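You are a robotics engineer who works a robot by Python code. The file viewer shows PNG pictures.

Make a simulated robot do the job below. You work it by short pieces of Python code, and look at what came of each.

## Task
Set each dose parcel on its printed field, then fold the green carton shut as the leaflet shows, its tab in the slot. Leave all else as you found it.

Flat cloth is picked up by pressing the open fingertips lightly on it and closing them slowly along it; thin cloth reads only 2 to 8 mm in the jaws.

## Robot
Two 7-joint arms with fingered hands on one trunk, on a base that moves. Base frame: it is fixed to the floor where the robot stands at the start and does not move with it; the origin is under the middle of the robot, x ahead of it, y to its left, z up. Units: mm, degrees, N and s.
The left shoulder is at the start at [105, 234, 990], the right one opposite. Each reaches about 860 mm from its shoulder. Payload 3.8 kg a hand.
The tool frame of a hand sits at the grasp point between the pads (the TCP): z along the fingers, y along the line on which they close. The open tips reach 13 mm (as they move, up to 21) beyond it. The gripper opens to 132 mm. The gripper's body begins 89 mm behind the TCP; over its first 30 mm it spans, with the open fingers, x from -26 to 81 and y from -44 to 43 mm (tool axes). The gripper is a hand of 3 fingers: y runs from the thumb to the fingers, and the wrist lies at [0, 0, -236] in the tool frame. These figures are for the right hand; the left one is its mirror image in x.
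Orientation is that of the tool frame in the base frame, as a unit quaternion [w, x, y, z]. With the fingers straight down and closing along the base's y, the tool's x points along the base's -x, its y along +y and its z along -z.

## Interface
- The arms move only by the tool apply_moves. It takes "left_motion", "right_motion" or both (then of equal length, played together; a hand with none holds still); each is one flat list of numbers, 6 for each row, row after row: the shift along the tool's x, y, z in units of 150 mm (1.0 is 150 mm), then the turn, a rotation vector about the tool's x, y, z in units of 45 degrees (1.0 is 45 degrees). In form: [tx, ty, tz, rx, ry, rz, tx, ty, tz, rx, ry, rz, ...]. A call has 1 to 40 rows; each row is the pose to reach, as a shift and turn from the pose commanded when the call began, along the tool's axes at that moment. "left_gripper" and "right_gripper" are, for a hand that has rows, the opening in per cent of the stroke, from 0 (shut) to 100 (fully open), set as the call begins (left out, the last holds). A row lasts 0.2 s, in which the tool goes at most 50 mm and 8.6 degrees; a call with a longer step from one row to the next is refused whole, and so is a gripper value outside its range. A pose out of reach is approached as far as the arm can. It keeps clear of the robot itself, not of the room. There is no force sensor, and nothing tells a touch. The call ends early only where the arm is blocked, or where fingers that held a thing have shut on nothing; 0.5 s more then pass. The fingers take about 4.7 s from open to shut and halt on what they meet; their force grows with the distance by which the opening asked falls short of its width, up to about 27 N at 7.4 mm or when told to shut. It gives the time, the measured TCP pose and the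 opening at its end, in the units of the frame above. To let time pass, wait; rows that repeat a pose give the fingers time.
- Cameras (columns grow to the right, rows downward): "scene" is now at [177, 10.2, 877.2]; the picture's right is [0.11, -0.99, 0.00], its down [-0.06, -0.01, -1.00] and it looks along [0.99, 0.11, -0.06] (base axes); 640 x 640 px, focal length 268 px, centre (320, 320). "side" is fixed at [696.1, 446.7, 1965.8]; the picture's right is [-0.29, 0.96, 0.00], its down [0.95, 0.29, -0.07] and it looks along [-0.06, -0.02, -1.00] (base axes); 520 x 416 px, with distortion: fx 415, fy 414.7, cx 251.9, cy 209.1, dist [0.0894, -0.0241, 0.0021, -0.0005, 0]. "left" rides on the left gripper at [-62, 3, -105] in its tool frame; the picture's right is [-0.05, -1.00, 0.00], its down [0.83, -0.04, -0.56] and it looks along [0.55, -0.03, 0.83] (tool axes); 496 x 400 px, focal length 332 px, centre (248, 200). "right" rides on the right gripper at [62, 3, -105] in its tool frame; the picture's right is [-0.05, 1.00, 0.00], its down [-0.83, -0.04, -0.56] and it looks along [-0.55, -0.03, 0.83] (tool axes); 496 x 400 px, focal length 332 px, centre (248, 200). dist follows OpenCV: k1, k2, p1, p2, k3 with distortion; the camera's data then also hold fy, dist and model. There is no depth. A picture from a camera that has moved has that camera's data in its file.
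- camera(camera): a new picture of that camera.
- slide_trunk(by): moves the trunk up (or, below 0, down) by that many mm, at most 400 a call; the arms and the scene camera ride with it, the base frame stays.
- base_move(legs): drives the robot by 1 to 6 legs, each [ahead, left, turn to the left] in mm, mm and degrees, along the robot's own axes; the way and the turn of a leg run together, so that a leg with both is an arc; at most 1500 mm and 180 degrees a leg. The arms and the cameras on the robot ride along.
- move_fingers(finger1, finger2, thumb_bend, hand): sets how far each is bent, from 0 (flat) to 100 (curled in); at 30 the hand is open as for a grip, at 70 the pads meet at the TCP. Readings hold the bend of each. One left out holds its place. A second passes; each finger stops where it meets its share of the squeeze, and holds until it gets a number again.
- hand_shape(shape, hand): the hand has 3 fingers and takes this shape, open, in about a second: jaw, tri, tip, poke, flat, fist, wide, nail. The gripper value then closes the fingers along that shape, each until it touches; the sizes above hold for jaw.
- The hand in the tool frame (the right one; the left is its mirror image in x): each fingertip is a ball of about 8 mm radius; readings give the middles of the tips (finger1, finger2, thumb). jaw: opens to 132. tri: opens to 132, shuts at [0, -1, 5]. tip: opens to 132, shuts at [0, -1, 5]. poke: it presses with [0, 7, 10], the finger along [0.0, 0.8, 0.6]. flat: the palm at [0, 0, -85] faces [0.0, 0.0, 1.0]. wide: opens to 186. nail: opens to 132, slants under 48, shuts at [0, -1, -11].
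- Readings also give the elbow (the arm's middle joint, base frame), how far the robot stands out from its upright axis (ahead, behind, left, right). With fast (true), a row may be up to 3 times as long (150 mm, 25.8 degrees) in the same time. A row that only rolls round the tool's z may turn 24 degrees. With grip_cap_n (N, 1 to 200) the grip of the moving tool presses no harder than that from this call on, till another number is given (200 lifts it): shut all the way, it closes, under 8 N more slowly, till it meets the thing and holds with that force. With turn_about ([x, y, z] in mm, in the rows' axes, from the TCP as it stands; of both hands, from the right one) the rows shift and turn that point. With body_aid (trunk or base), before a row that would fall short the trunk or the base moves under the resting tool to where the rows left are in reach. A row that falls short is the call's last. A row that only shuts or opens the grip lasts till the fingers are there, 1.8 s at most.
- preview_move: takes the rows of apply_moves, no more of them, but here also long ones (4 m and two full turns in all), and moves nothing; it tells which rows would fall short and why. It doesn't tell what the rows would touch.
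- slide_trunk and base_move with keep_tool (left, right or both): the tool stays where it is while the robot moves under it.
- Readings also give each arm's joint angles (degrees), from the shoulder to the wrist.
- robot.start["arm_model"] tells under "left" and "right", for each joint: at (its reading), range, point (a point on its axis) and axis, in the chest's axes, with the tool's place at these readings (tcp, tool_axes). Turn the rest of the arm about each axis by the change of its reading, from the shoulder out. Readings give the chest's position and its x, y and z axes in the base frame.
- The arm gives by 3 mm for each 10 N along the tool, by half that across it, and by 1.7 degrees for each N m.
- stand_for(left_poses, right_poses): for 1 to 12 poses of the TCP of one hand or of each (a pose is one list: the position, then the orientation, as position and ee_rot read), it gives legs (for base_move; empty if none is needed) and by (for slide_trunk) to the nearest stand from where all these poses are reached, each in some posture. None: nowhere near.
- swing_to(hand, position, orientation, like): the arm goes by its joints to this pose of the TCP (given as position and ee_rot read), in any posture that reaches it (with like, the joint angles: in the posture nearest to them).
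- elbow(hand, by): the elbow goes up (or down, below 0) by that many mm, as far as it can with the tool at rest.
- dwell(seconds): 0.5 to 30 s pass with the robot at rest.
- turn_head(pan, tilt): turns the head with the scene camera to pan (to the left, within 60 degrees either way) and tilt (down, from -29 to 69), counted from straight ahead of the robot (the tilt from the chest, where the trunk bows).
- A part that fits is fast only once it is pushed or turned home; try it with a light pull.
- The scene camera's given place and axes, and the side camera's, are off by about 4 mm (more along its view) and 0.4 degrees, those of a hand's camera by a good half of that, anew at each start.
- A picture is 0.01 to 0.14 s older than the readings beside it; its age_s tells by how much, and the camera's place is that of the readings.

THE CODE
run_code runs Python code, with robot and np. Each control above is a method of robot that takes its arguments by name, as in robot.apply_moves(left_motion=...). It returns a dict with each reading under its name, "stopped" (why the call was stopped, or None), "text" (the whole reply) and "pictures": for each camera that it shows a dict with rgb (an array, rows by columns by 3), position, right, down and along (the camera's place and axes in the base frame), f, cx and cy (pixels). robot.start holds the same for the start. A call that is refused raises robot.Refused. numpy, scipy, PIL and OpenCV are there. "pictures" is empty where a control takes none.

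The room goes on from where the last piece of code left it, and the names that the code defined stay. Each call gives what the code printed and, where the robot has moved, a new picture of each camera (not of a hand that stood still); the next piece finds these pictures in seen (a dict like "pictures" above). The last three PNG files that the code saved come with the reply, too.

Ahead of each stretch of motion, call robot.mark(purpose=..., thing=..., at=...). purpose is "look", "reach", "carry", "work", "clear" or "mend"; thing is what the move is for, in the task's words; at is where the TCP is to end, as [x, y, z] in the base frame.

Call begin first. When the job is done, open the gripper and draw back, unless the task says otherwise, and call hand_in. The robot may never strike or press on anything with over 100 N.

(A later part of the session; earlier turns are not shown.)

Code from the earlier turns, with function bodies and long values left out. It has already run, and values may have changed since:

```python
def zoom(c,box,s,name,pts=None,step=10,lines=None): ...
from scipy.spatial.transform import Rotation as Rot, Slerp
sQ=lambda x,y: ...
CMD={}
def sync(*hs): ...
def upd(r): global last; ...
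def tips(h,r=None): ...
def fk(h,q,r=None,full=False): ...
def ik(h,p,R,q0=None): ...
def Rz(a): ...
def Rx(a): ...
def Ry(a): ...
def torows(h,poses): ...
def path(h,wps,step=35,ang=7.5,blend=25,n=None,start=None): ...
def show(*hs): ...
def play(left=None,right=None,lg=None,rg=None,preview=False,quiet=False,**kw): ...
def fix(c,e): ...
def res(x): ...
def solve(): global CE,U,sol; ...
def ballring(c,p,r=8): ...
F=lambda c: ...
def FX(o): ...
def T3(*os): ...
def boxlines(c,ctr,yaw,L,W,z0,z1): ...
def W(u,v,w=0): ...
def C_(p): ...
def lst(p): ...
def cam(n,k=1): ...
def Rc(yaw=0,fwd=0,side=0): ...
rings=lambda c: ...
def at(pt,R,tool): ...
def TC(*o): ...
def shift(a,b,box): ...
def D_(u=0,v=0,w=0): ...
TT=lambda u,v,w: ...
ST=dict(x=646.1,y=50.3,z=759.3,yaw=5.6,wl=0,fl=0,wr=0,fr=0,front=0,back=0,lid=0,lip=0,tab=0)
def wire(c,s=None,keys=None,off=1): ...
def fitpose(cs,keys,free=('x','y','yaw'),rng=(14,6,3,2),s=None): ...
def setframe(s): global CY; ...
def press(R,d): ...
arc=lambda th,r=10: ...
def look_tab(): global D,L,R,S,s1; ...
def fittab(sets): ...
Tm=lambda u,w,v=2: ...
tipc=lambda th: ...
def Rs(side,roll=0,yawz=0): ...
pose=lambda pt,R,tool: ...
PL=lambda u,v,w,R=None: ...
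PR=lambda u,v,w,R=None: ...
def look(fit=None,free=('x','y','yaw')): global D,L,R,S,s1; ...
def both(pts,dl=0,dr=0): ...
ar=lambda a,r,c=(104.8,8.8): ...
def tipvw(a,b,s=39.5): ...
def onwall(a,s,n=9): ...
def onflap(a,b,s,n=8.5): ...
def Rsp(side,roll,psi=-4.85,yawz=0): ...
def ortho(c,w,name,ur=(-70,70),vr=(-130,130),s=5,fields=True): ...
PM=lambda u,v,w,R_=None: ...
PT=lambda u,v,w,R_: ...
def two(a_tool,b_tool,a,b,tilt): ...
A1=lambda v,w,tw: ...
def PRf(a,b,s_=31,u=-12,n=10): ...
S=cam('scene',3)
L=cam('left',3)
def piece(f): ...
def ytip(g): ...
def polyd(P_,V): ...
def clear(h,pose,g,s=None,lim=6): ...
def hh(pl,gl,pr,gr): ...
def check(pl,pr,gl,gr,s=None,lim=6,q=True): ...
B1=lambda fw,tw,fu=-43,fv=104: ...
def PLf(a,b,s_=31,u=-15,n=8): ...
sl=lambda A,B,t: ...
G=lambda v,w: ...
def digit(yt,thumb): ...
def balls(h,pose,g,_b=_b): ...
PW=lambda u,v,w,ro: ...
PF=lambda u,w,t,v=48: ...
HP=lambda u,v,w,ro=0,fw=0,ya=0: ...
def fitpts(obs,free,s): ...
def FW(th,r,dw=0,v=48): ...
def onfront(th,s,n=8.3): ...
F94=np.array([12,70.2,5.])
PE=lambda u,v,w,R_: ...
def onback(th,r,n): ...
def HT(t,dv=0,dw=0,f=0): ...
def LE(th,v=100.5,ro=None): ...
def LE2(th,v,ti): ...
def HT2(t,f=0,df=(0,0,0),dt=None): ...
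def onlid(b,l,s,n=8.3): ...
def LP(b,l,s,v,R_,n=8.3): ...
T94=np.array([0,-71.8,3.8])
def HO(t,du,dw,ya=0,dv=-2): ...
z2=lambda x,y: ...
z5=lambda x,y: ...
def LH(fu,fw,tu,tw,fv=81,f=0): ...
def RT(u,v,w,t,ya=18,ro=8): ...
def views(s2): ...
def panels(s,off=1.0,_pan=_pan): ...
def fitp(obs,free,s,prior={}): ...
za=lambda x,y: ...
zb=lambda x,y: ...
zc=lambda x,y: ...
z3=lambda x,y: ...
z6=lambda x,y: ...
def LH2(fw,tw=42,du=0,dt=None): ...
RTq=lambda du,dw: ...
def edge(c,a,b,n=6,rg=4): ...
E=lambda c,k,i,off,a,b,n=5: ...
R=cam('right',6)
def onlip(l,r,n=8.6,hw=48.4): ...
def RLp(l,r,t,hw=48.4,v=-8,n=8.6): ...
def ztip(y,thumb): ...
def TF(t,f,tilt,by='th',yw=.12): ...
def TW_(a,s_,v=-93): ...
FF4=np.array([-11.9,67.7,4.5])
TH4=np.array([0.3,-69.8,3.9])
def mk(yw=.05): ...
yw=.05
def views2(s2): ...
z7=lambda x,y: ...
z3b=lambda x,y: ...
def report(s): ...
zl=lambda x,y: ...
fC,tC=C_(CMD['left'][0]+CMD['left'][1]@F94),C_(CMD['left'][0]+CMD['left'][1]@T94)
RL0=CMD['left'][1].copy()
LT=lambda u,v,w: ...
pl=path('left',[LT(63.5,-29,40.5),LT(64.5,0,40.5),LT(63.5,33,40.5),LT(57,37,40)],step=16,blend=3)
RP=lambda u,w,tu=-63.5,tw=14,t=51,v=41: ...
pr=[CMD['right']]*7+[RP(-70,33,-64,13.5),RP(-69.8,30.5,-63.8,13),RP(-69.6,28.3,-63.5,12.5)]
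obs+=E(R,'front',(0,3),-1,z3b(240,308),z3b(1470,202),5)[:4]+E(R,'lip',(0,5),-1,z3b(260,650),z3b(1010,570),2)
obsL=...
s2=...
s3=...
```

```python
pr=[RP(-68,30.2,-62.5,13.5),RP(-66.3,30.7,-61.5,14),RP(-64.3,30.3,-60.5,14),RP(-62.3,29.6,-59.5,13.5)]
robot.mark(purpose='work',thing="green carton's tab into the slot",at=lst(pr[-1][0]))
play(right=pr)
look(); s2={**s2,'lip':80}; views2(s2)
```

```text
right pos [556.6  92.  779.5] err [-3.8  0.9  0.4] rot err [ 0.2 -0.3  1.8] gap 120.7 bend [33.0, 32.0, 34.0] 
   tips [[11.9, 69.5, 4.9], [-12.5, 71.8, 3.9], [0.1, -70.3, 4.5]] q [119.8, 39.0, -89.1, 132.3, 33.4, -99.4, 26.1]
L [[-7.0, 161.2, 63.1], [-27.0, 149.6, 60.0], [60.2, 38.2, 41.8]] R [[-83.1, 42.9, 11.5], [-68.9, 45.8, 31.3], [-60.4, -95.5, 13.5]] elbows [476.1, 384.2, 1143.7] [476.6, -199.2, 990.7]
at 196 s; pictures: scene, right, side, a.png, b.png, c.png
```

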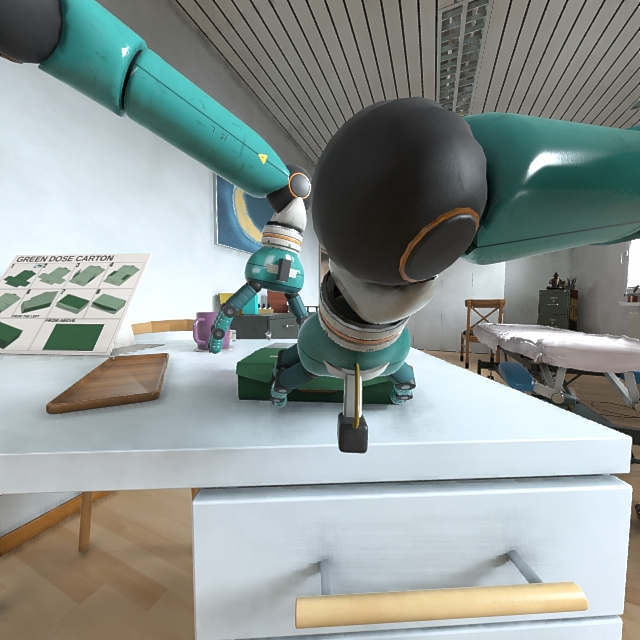

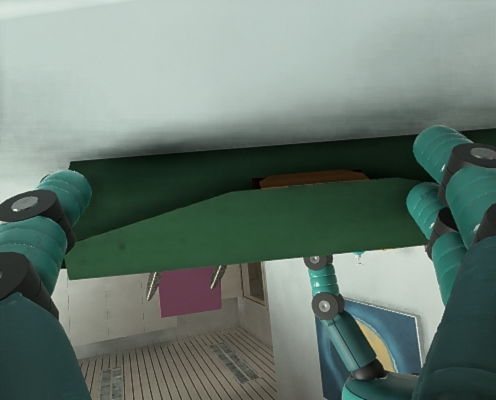

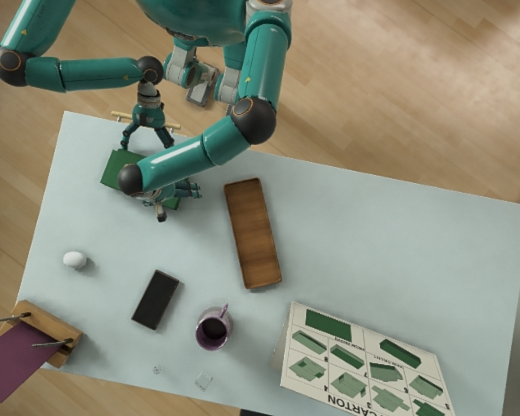

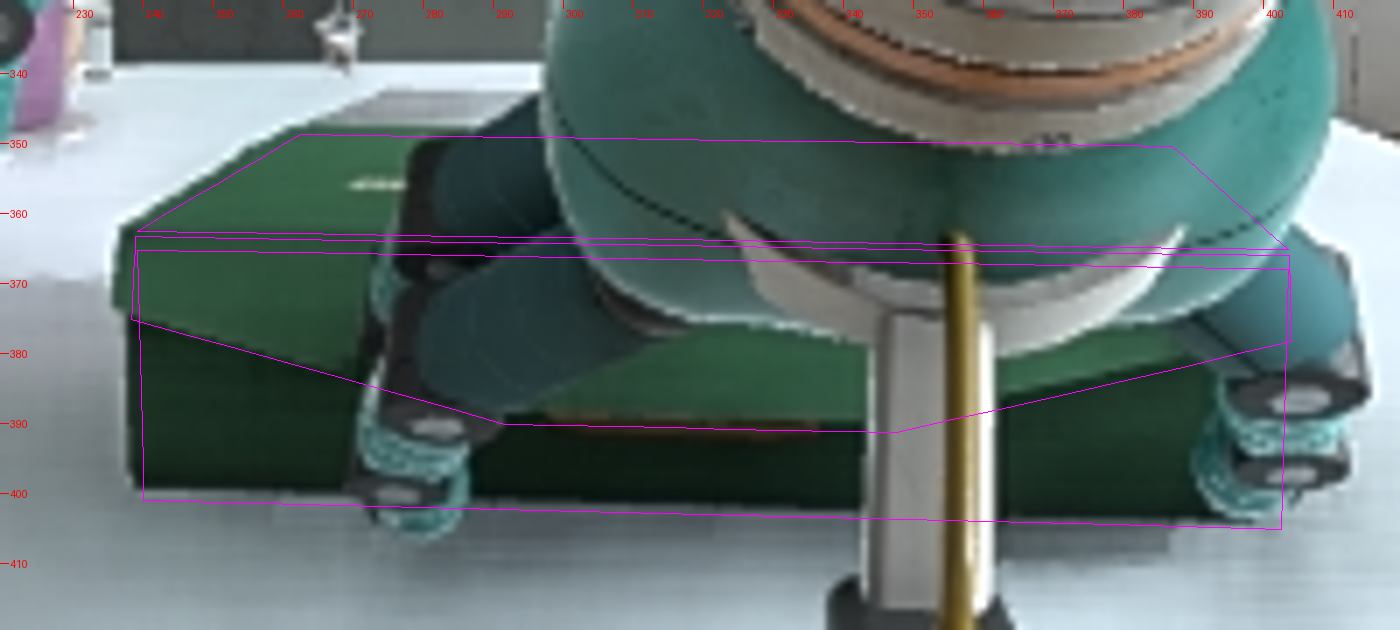

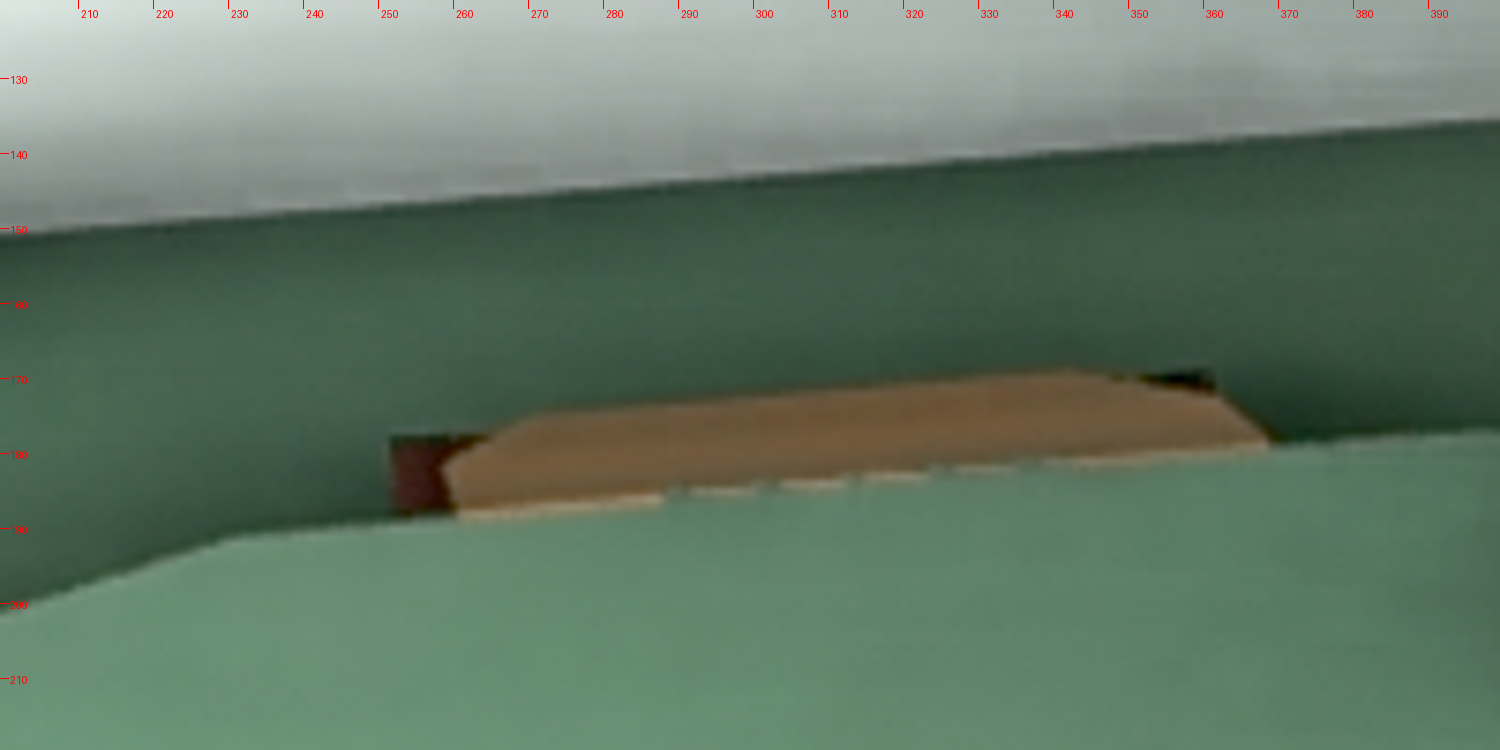

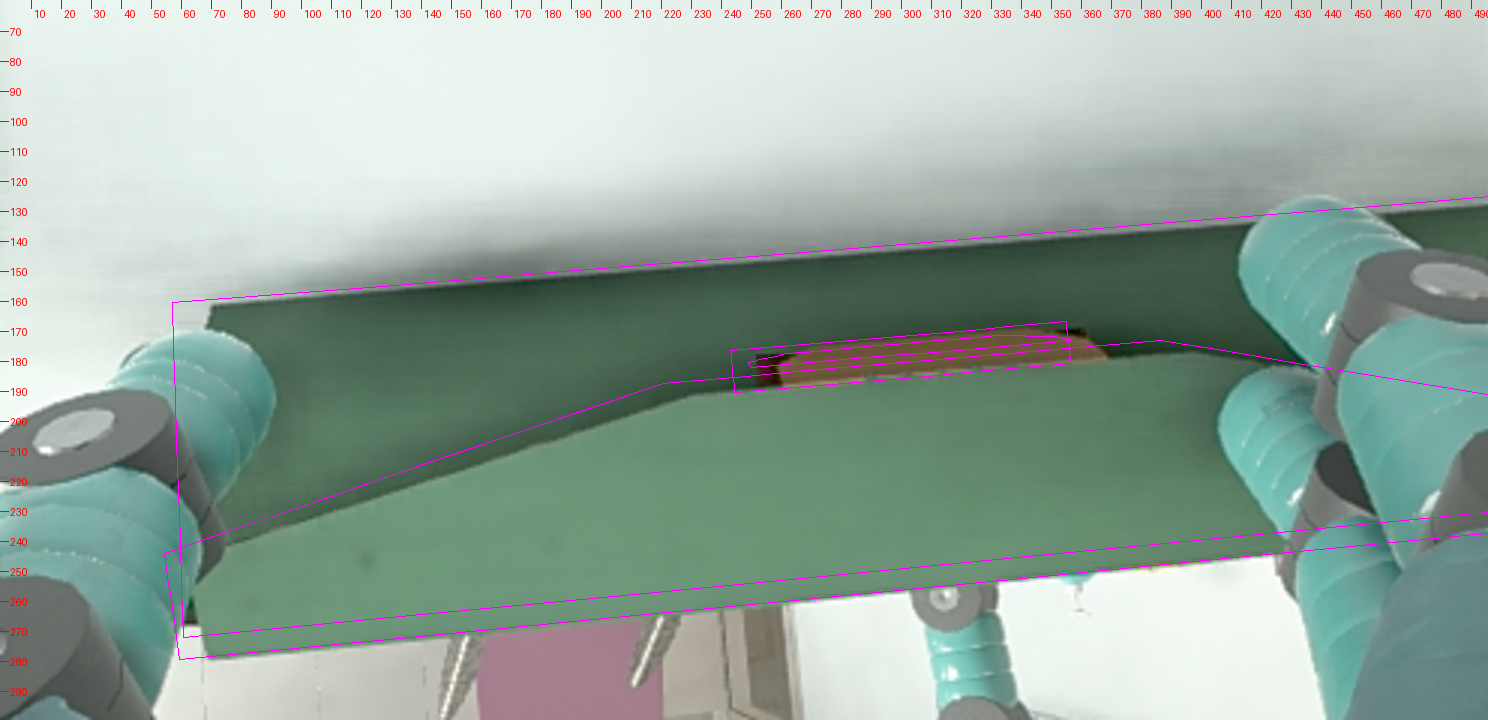

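```python
obs=[(R,'front',0,-1,z3b(210,306)),(R,'front_slot',0,-1,z7(388,436)),(R,'front_slot',3,-1,z7(1212,369)),(R,'tab',2,-1,z7(532,414)),(R,'tab',3,-1,z7(1075,369)),(R,'tab',1,-1,z7(442,464)),(R,'tab',4,-1,z7(1216,396)),(R,'lip',2,-1,z7(229,538)),(R,'lip',3,-1,z7(1494,429)),(R,'lip',0,-1,z3b(206,660)),(R,'front',(1,2),-1,z3b(190,626))]
obs+=E(R,'front',(0,3),-1,z3b(240,303),z3b(1470,205),5)[:4]+E(R,'lip',(0,5),-1,z3b(260,654),z3b(1030,578),2)
s2=fitp(obs,('x','y','z','yaw','front','back','lid','lip','tab','rol'),{**s2,'lip':70,'rol':.01},prior={'back':(91,2),'front':(89.5,1.5),'tab':(84,4)}); report(s2)
views(s2); show()
```

```text
{'x': (634.8, 0.9), 'y': (118.6, 0.6), 'z': (759.6, 0.5), 'yaw': (-1.3, 0.6), 'front': (89.6, 1.5), 'back': (92.8, 1.2), 'lid': (86.7, 1.3), 'lip': (72.0, 2.0), 'tab': (83.2, 2.2), 'rol': (-0.3, 0.2)} 
 [-0.5, -0.7, -0.2, -0.4, -0.9, -0.2, 0.3, 0.2, -0.3, 0.5, -0.4, -0.9, 0.6, -0.3, -0.4, -0.5, 0.1, 0.1, 1.7, 0.1, -2.2, 0.4, -0.0, -0.2, -0.3, 0.3, -1.4, 0.9, 0.1, -0.2]
hinge [-56.3  50.3] tab root [-66.3  20.8] tip [-54.5  15.2] slot [[-52.4, 14.4], [-52.4, 20.5]] wall top [-52.6  47.2]
left pos [657.8 208.3 815.8] err [2.3 0.1 0.9] rot err [-0.1 -0.5  1.1] gap 123.8 bend [32.0, 33.0, 33.0] 
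   tips [[-11.2, 70.0, 5.8], [12.1, 70.8, 6.7], [0.1, -71.4, 3.3]] q [150.1, 49.1, -119.2, 85.1, -63.0, 76.7, -3.3]
right pos [556.6  92.  779.5] err [-3.8  0.9  0.4] rot err [ 0.2 -0.3  1.8] gap 120.7 bend [33.0, 32.0, 34.0] 
   tips [[11.9, 69.5, 4.9], [-12.5, 71.8, 3.9], [0.1, -70.3, 4.5]] q [119.8, 39.0, -89.1, 132.3, 33.4, -99.4, 26.1]
at 196 s; pictures: a.png, b.png, c.png
```

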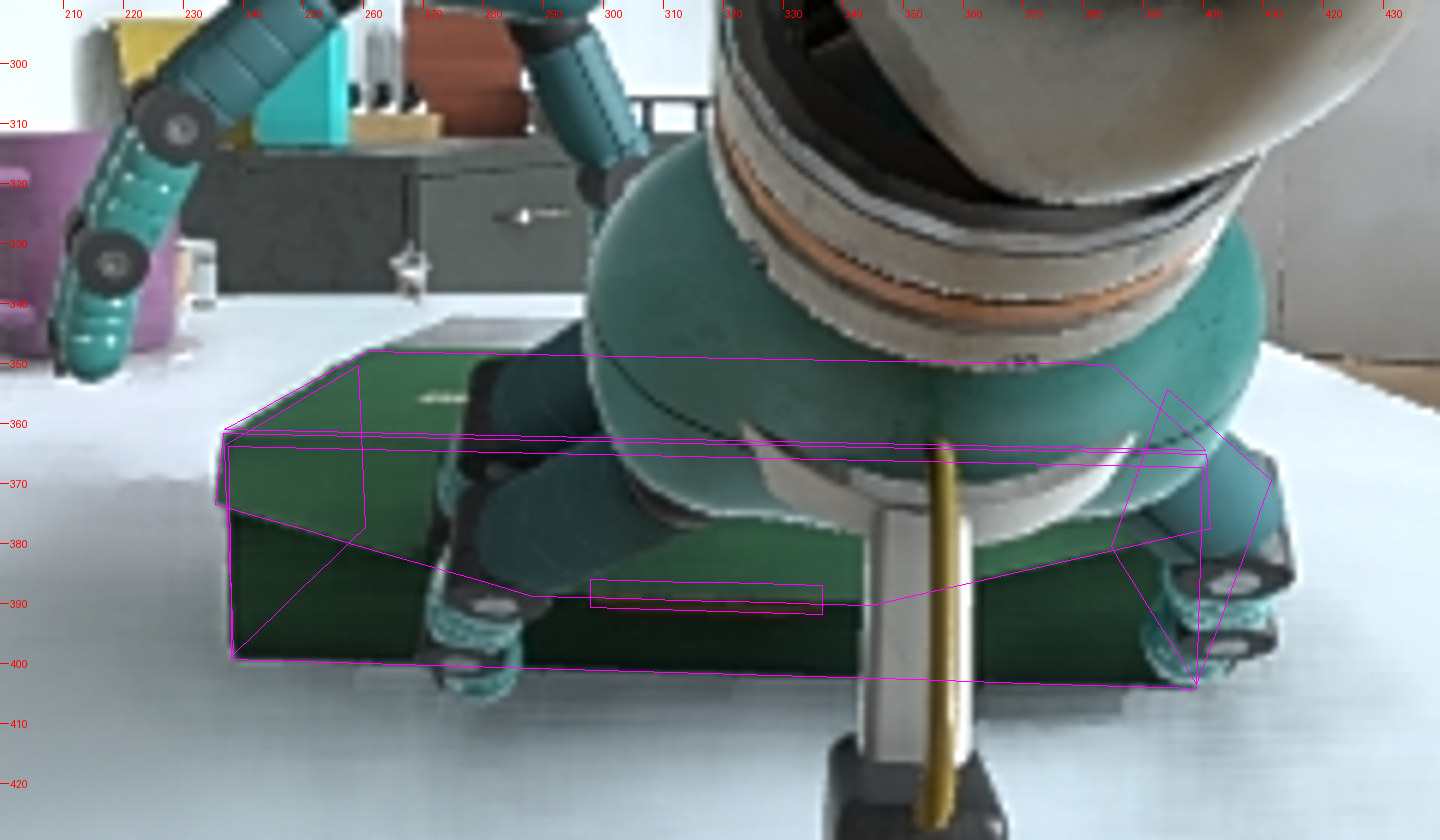

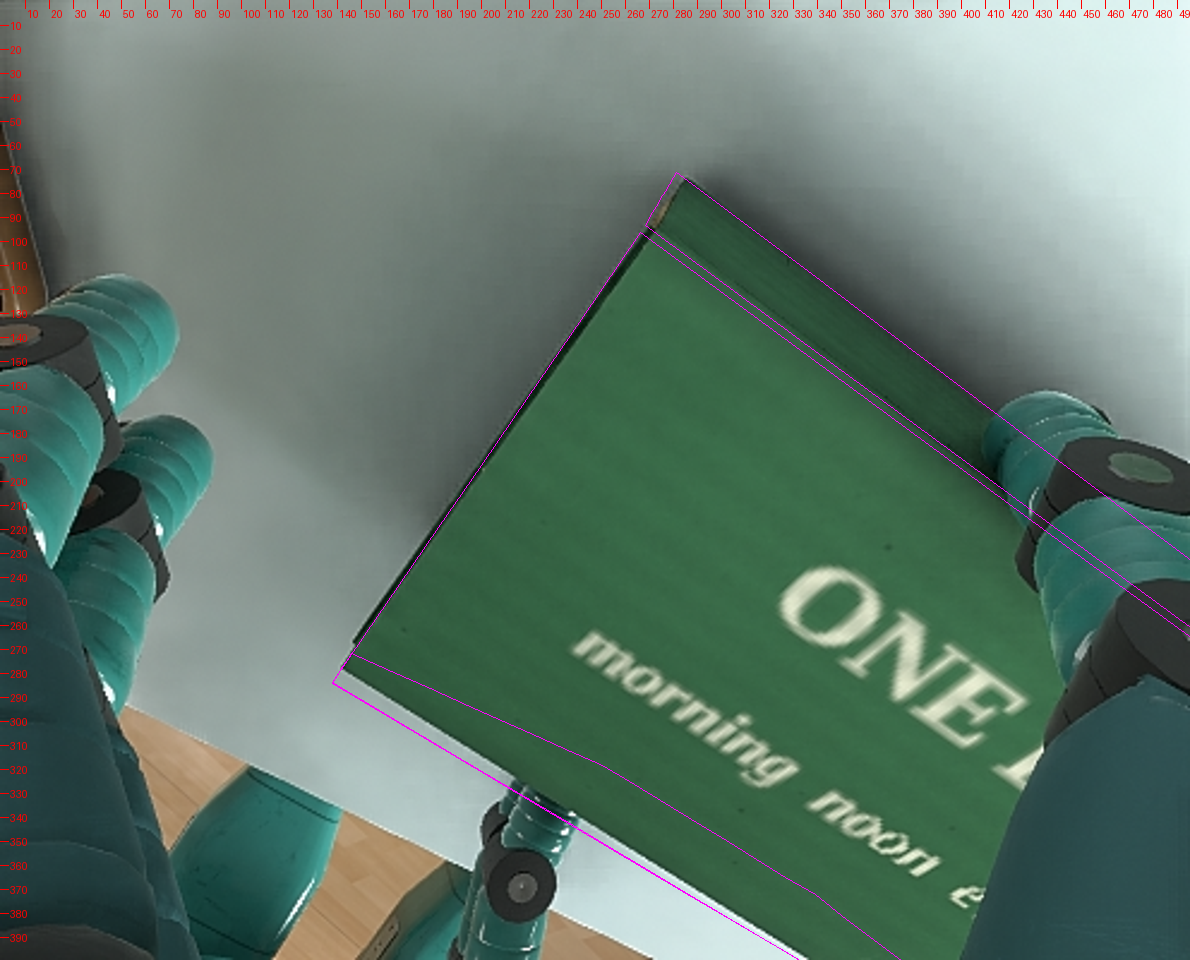

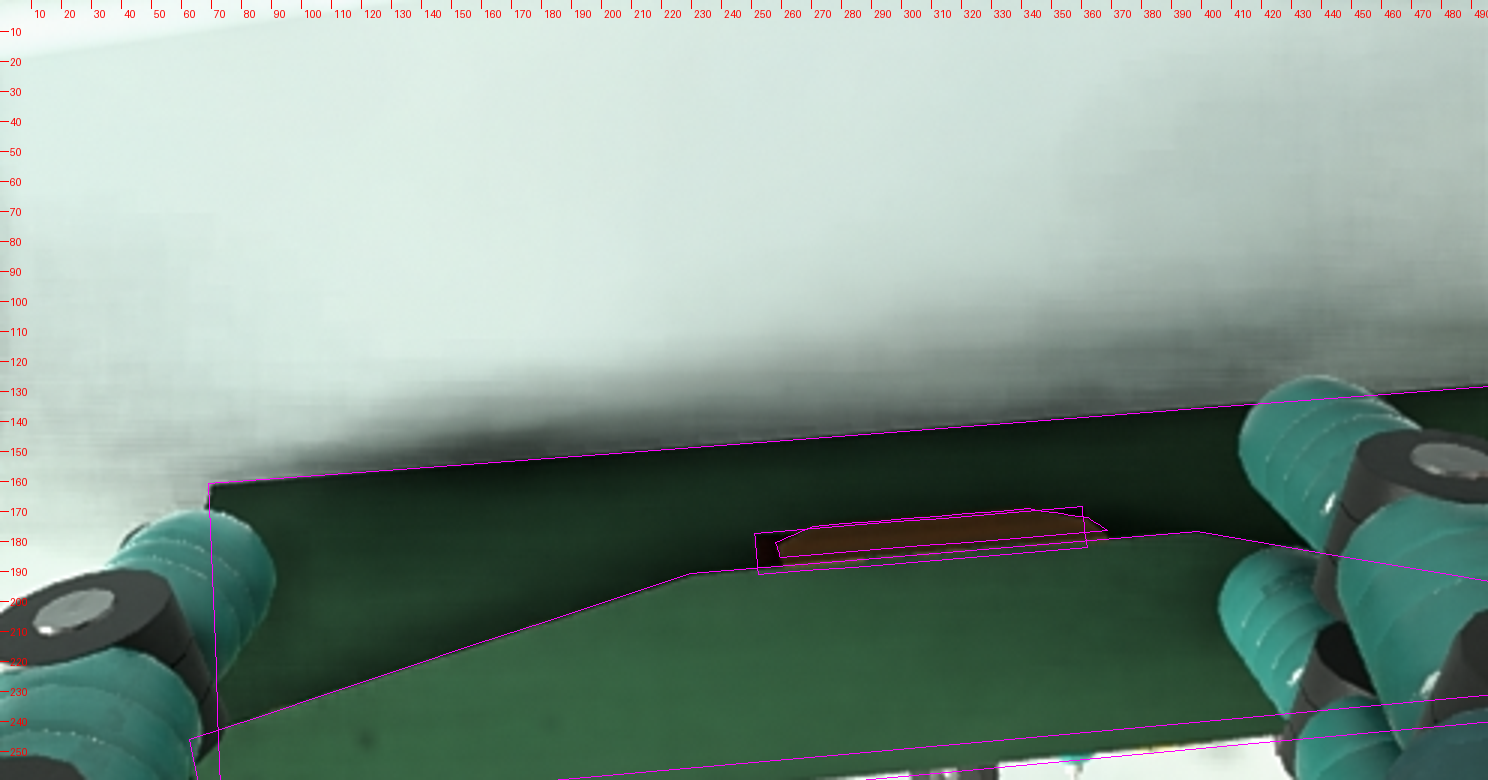

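```python
pr=[RP(-66.5,30,-61.5,13.5),RP(-69.8,31,-62.5,14.5),RP(-70.2,32.5,-62.5,15.5),RP(-69.6,33.2,-62.5,16)]
robot.mark(purpose='mend',thing="green carton's tab into the slot",at=lst(pr[-1][0]))
play(right=pr)
look(); s2={**s2,'lip':68}; views2(s2)
```

```text
right pos [553.5  91.6 783.5] err [-1.7  0.2  1.4] rot err [-0.1  0.2  1.2] gap 120.6 bend [33.0, 35.0, 34.0] 
   tips [[11.9, 69.5, 4.9], [-11.6, 65.6, 6.2], [0.1, -70.3, 4.5]] q [119.8, 39.8, -88.8, 133.6, 33.4, -98.7, 25.6]
L [[-8.6, 162.0, 62.9], [-28.7, 150.6, 59.9], [57.7, 40.2, 39.9]] R [[-87.6, 42.1, 15.8], [-71.3, 39.3, 33.1], [-62.2, -95.9, 17.2]] elbows [476.2, 379.7, 1142.5] [473.8, -204.2, 991.4]
at 198 s; pictures: scene, right, side, a.png, b.png, c.png
```

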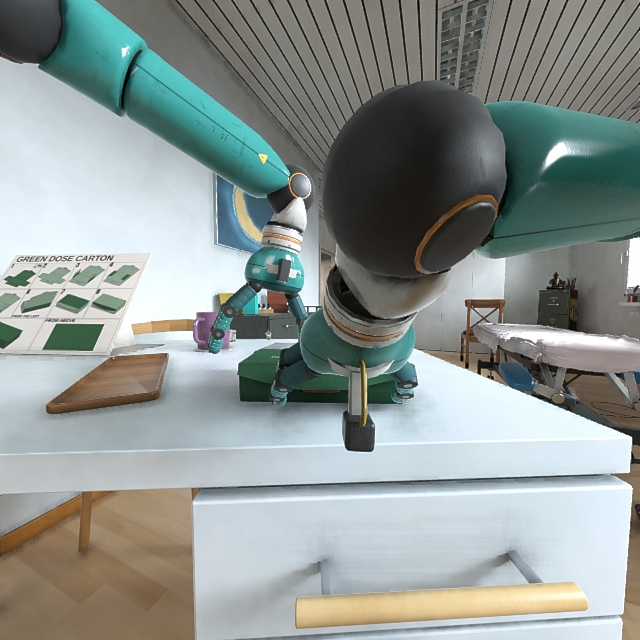

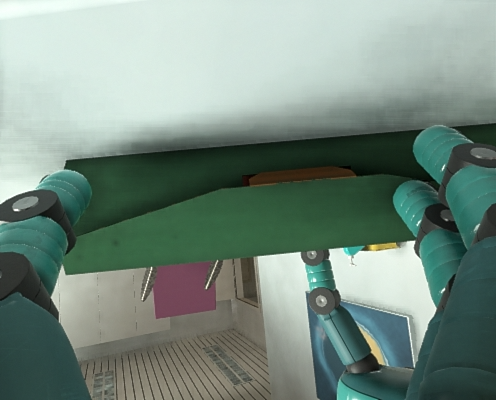

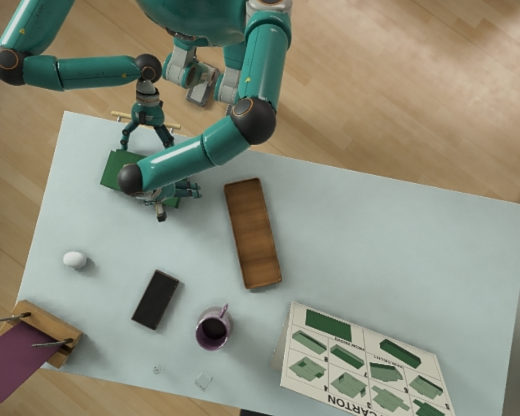

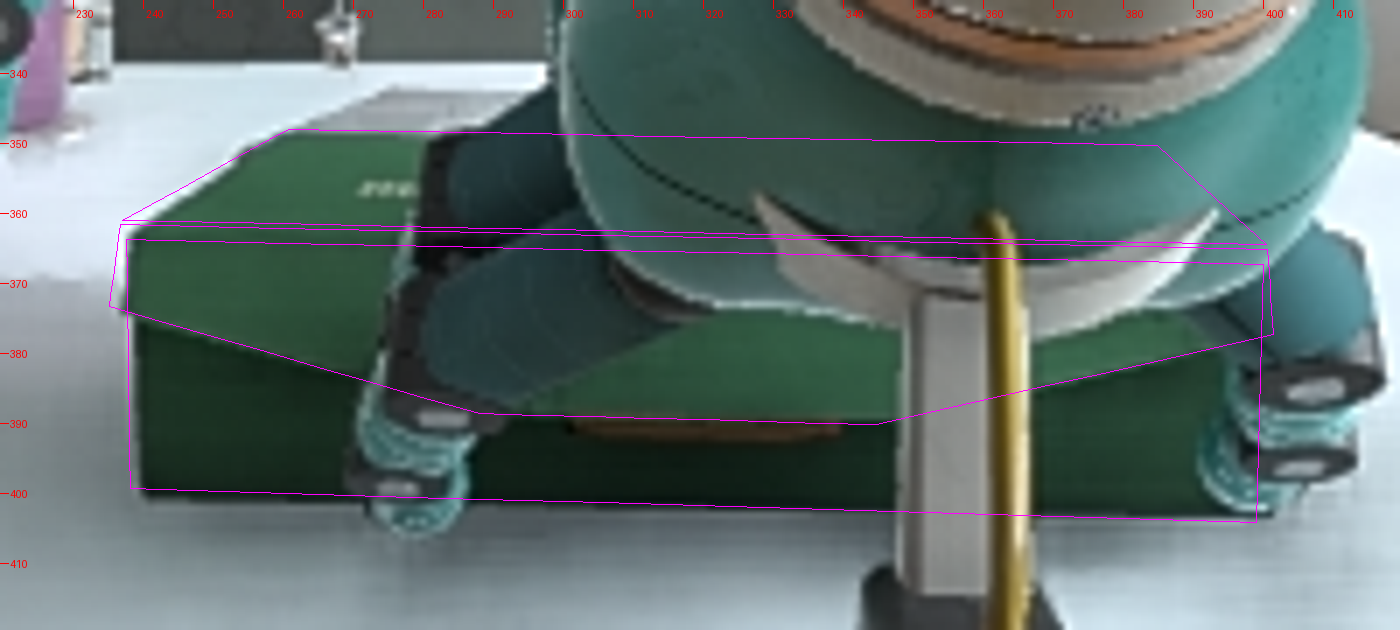

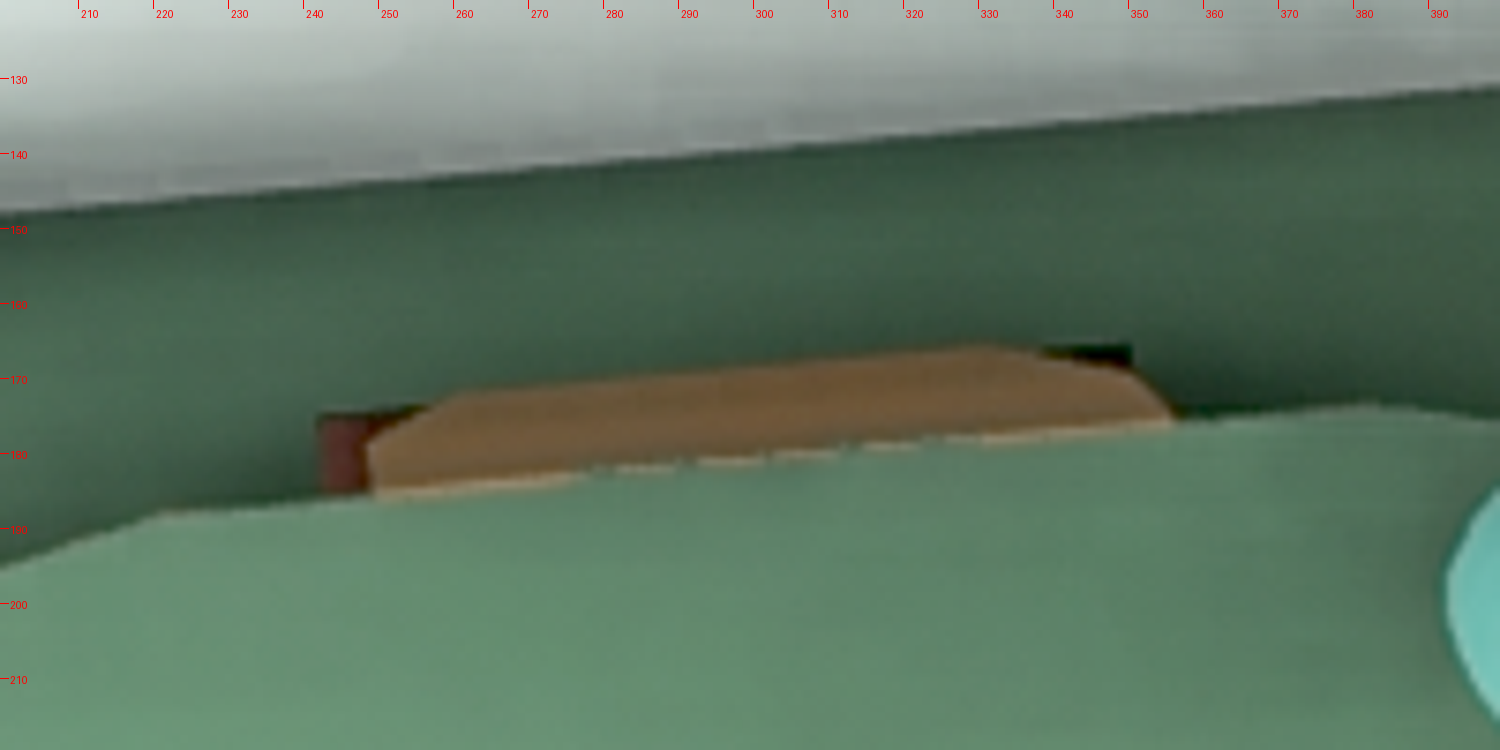

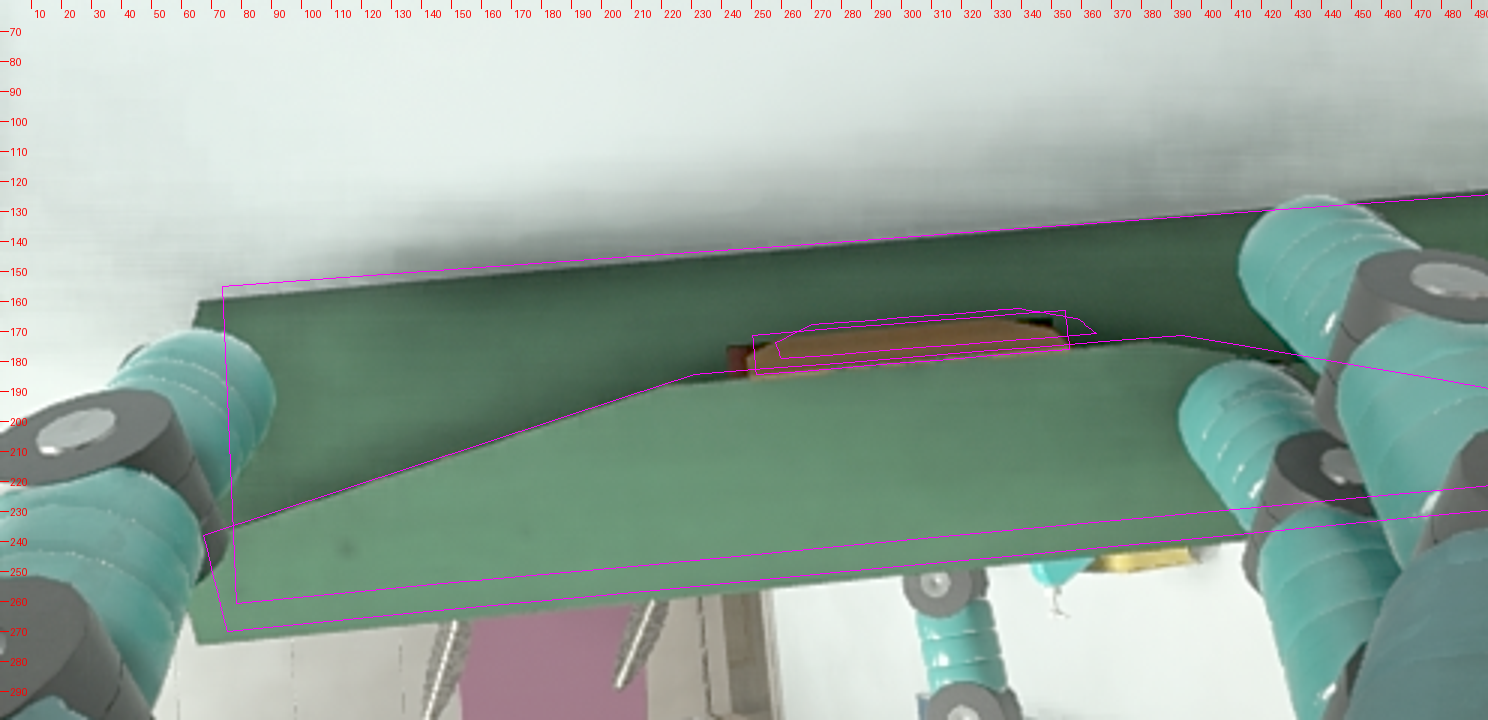

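```python
zoom(L,(100,40,440,400),3.4,'b.png')
obs=[(R,'front',0,-1,z3b(198,301)),(R,'front_slot',0,-1,z7(316,415)),(R,'front_slot',3,-1,z7(1131,344)),(R,'tab',2,-1,z7(456,394)),(R,'tab',3,-1,z7(986,344)),(R,'tab',1,-1,z7(365,442)),(R,'tab',4,-1,z7(1126,370)),(R,'lip',2,-1,z7(160,514)),(R,'lip',3,-1,z7(1376,404)),(R,'lip',0,-1,z3b(197,645))]
obs+=E(R,'front',(0,3),-1,z3b(240,298),z3b(1470,192),5)+E(R,'lip',(0,5),-1,z3b(260,640),z3b(1010,564),2)
s2=fitp(obs,('x','y','z','yaw','front','back','lid','lip','tab','rol'),{**s2,'lip':70,'rol':.01},prior={'back':(91,2),'front':(89.5,1.5),'tab':(84,4)}); report(s2)
zoom(S,(200,290,440,430),6,'a.png',lines=wire(S,s2,['front','wr','wl','lid','lip','front_slot'],-1)); show('left')
```

```text
{'x': (631.5, 1.0), 'y': (116.3, 0.6), 'z': (760.7, 0.5), 'yaw': (0.6, 0.6), 'front': (89.4, 1.5), 'back': (91.3, 1.2), 'lid': (88.1, 1.3), 'lip': (72.9, 2.2), 'tab': (81.7, 2.4), 'rol': (-0.1, 0.2)} 
 [-0.9, -0.2, 0.3, -0.6, -0.9, -0.5, 0.5, 0.1, -0.3, 0.6, -0.2, -0.9, -0.3, -0.2, -0.9, -0.5, 1.2, -0.4, 1.8, 0.3, 0.1, -0.2, -0.5, -0.6, -0.4, -0.2, -0.8, 0.2, -0.0, -0.6]
hinge [-55.1  50.5] tab root [-64.6  20.8] tip [-52.9  15.1] slot [[-52.4, 14.4], [-52.5, 20.5]] wall top [-52.8  47.2]
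left pos [655.8 209.  815.4] err [0.3 0.8 0.5] rot err [ 0.  -0.2  0.7] gap 124.2 bend [32.0, 33.0, 32.0] 
   tips [[-11.2, 70.0, 5.8], [12.1, 70.8, 6.7], [-0.7, -70.2, 4.8]] q [150.0, 49.1, -119.2, 85.2, -63.0, 76.7, -3.6]
at 198 s; pictures: b.png, a.png
```

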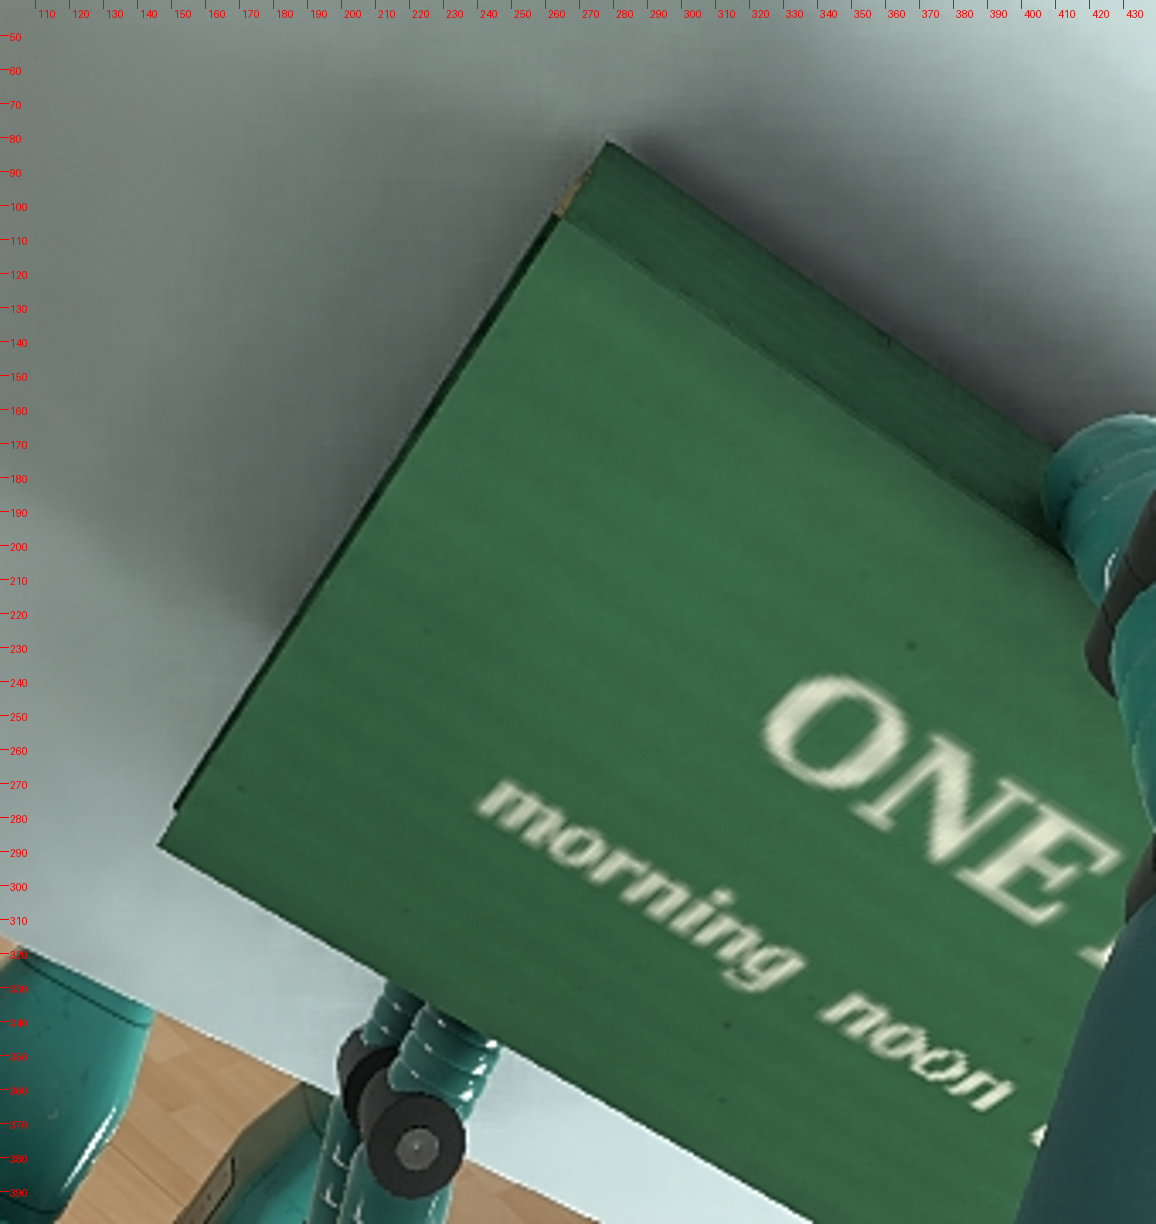

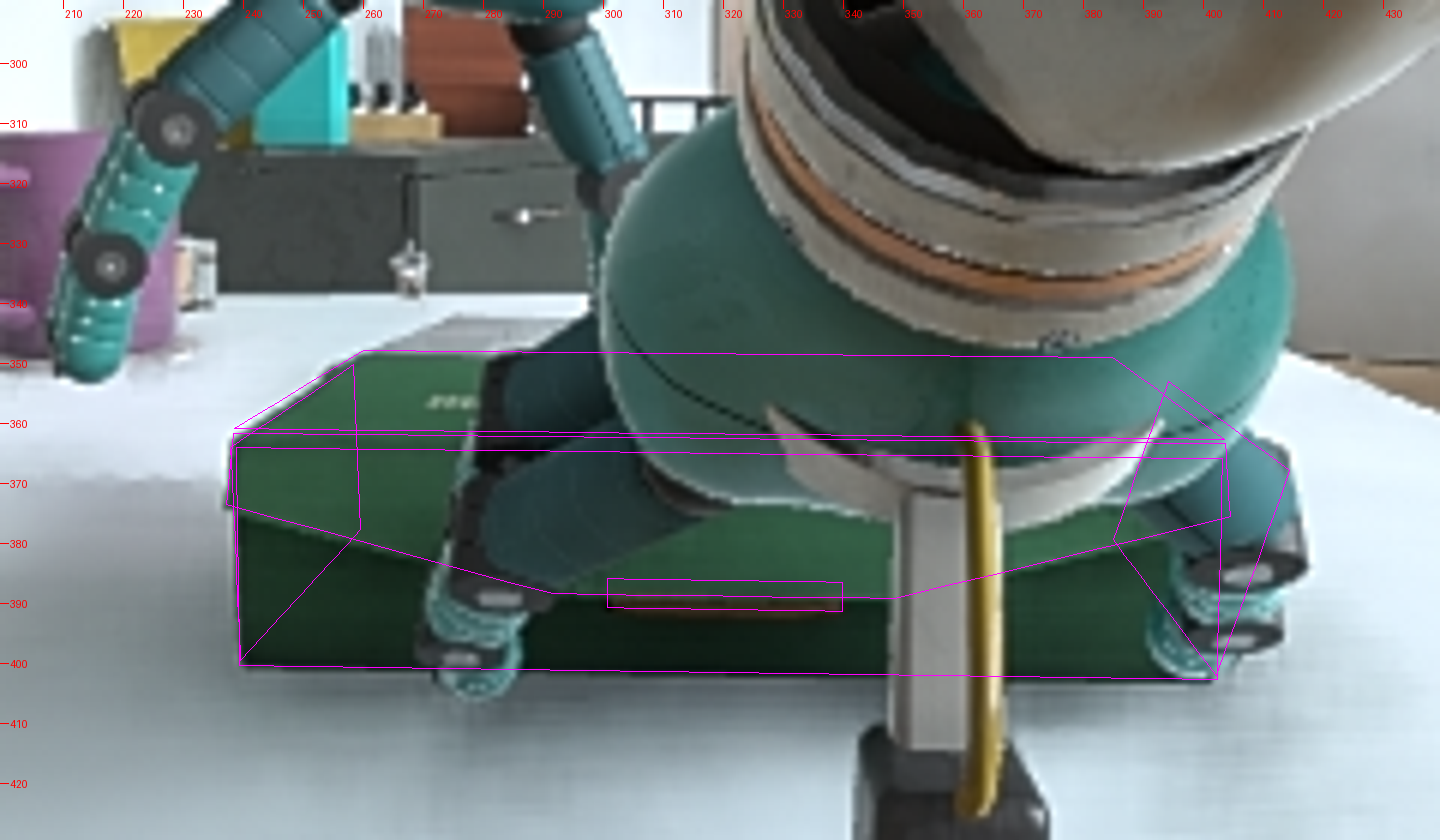

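```python
pr=[RP(-72.3,33.6,-64,16),RP(-74.5,34.8,-65.5,17),RP(-75,36.8,-66,18.5),RP(-75,38.5,-66,20)]
robot.mark(purpose='mend',thing="green carton's tab into the slot",at=lst(pr[-1][0]))
play(right=pr)
look(); s2={**s2,'lip':63,'z':759.3}; views2(s2)
```

```text
right pos [550.   91.4 787.2] err [-0.8 -0.4  0.5] rot err [-0.2 -0.2  0.6] gap 120.0 bend [33.0, 34.0, 34.0] 
   tips [[11.9, 69.5, 4.9], [-11.5, 66.7, 5.6], [0.1, -70.3, 4.5]] q [120.9, 40.2, -89.0, 134.6, 33.9, -98.8, 26.5]
L [[-8.3, 160.4, 63.7], [-28.4, 149.1, 60.7], [57.3, 37.0, 40.6]] R [[-91.2, 41.7, 20.0], [-75.8, 39.8, 37.7], [-65.4, -96.2, 20.5]] elbows [473.6, 382.3, 1143.5] [478.3, -203.3, 994.7]
at 199 s; pictures: scene, right, side, a.png, b.png, c.png
```

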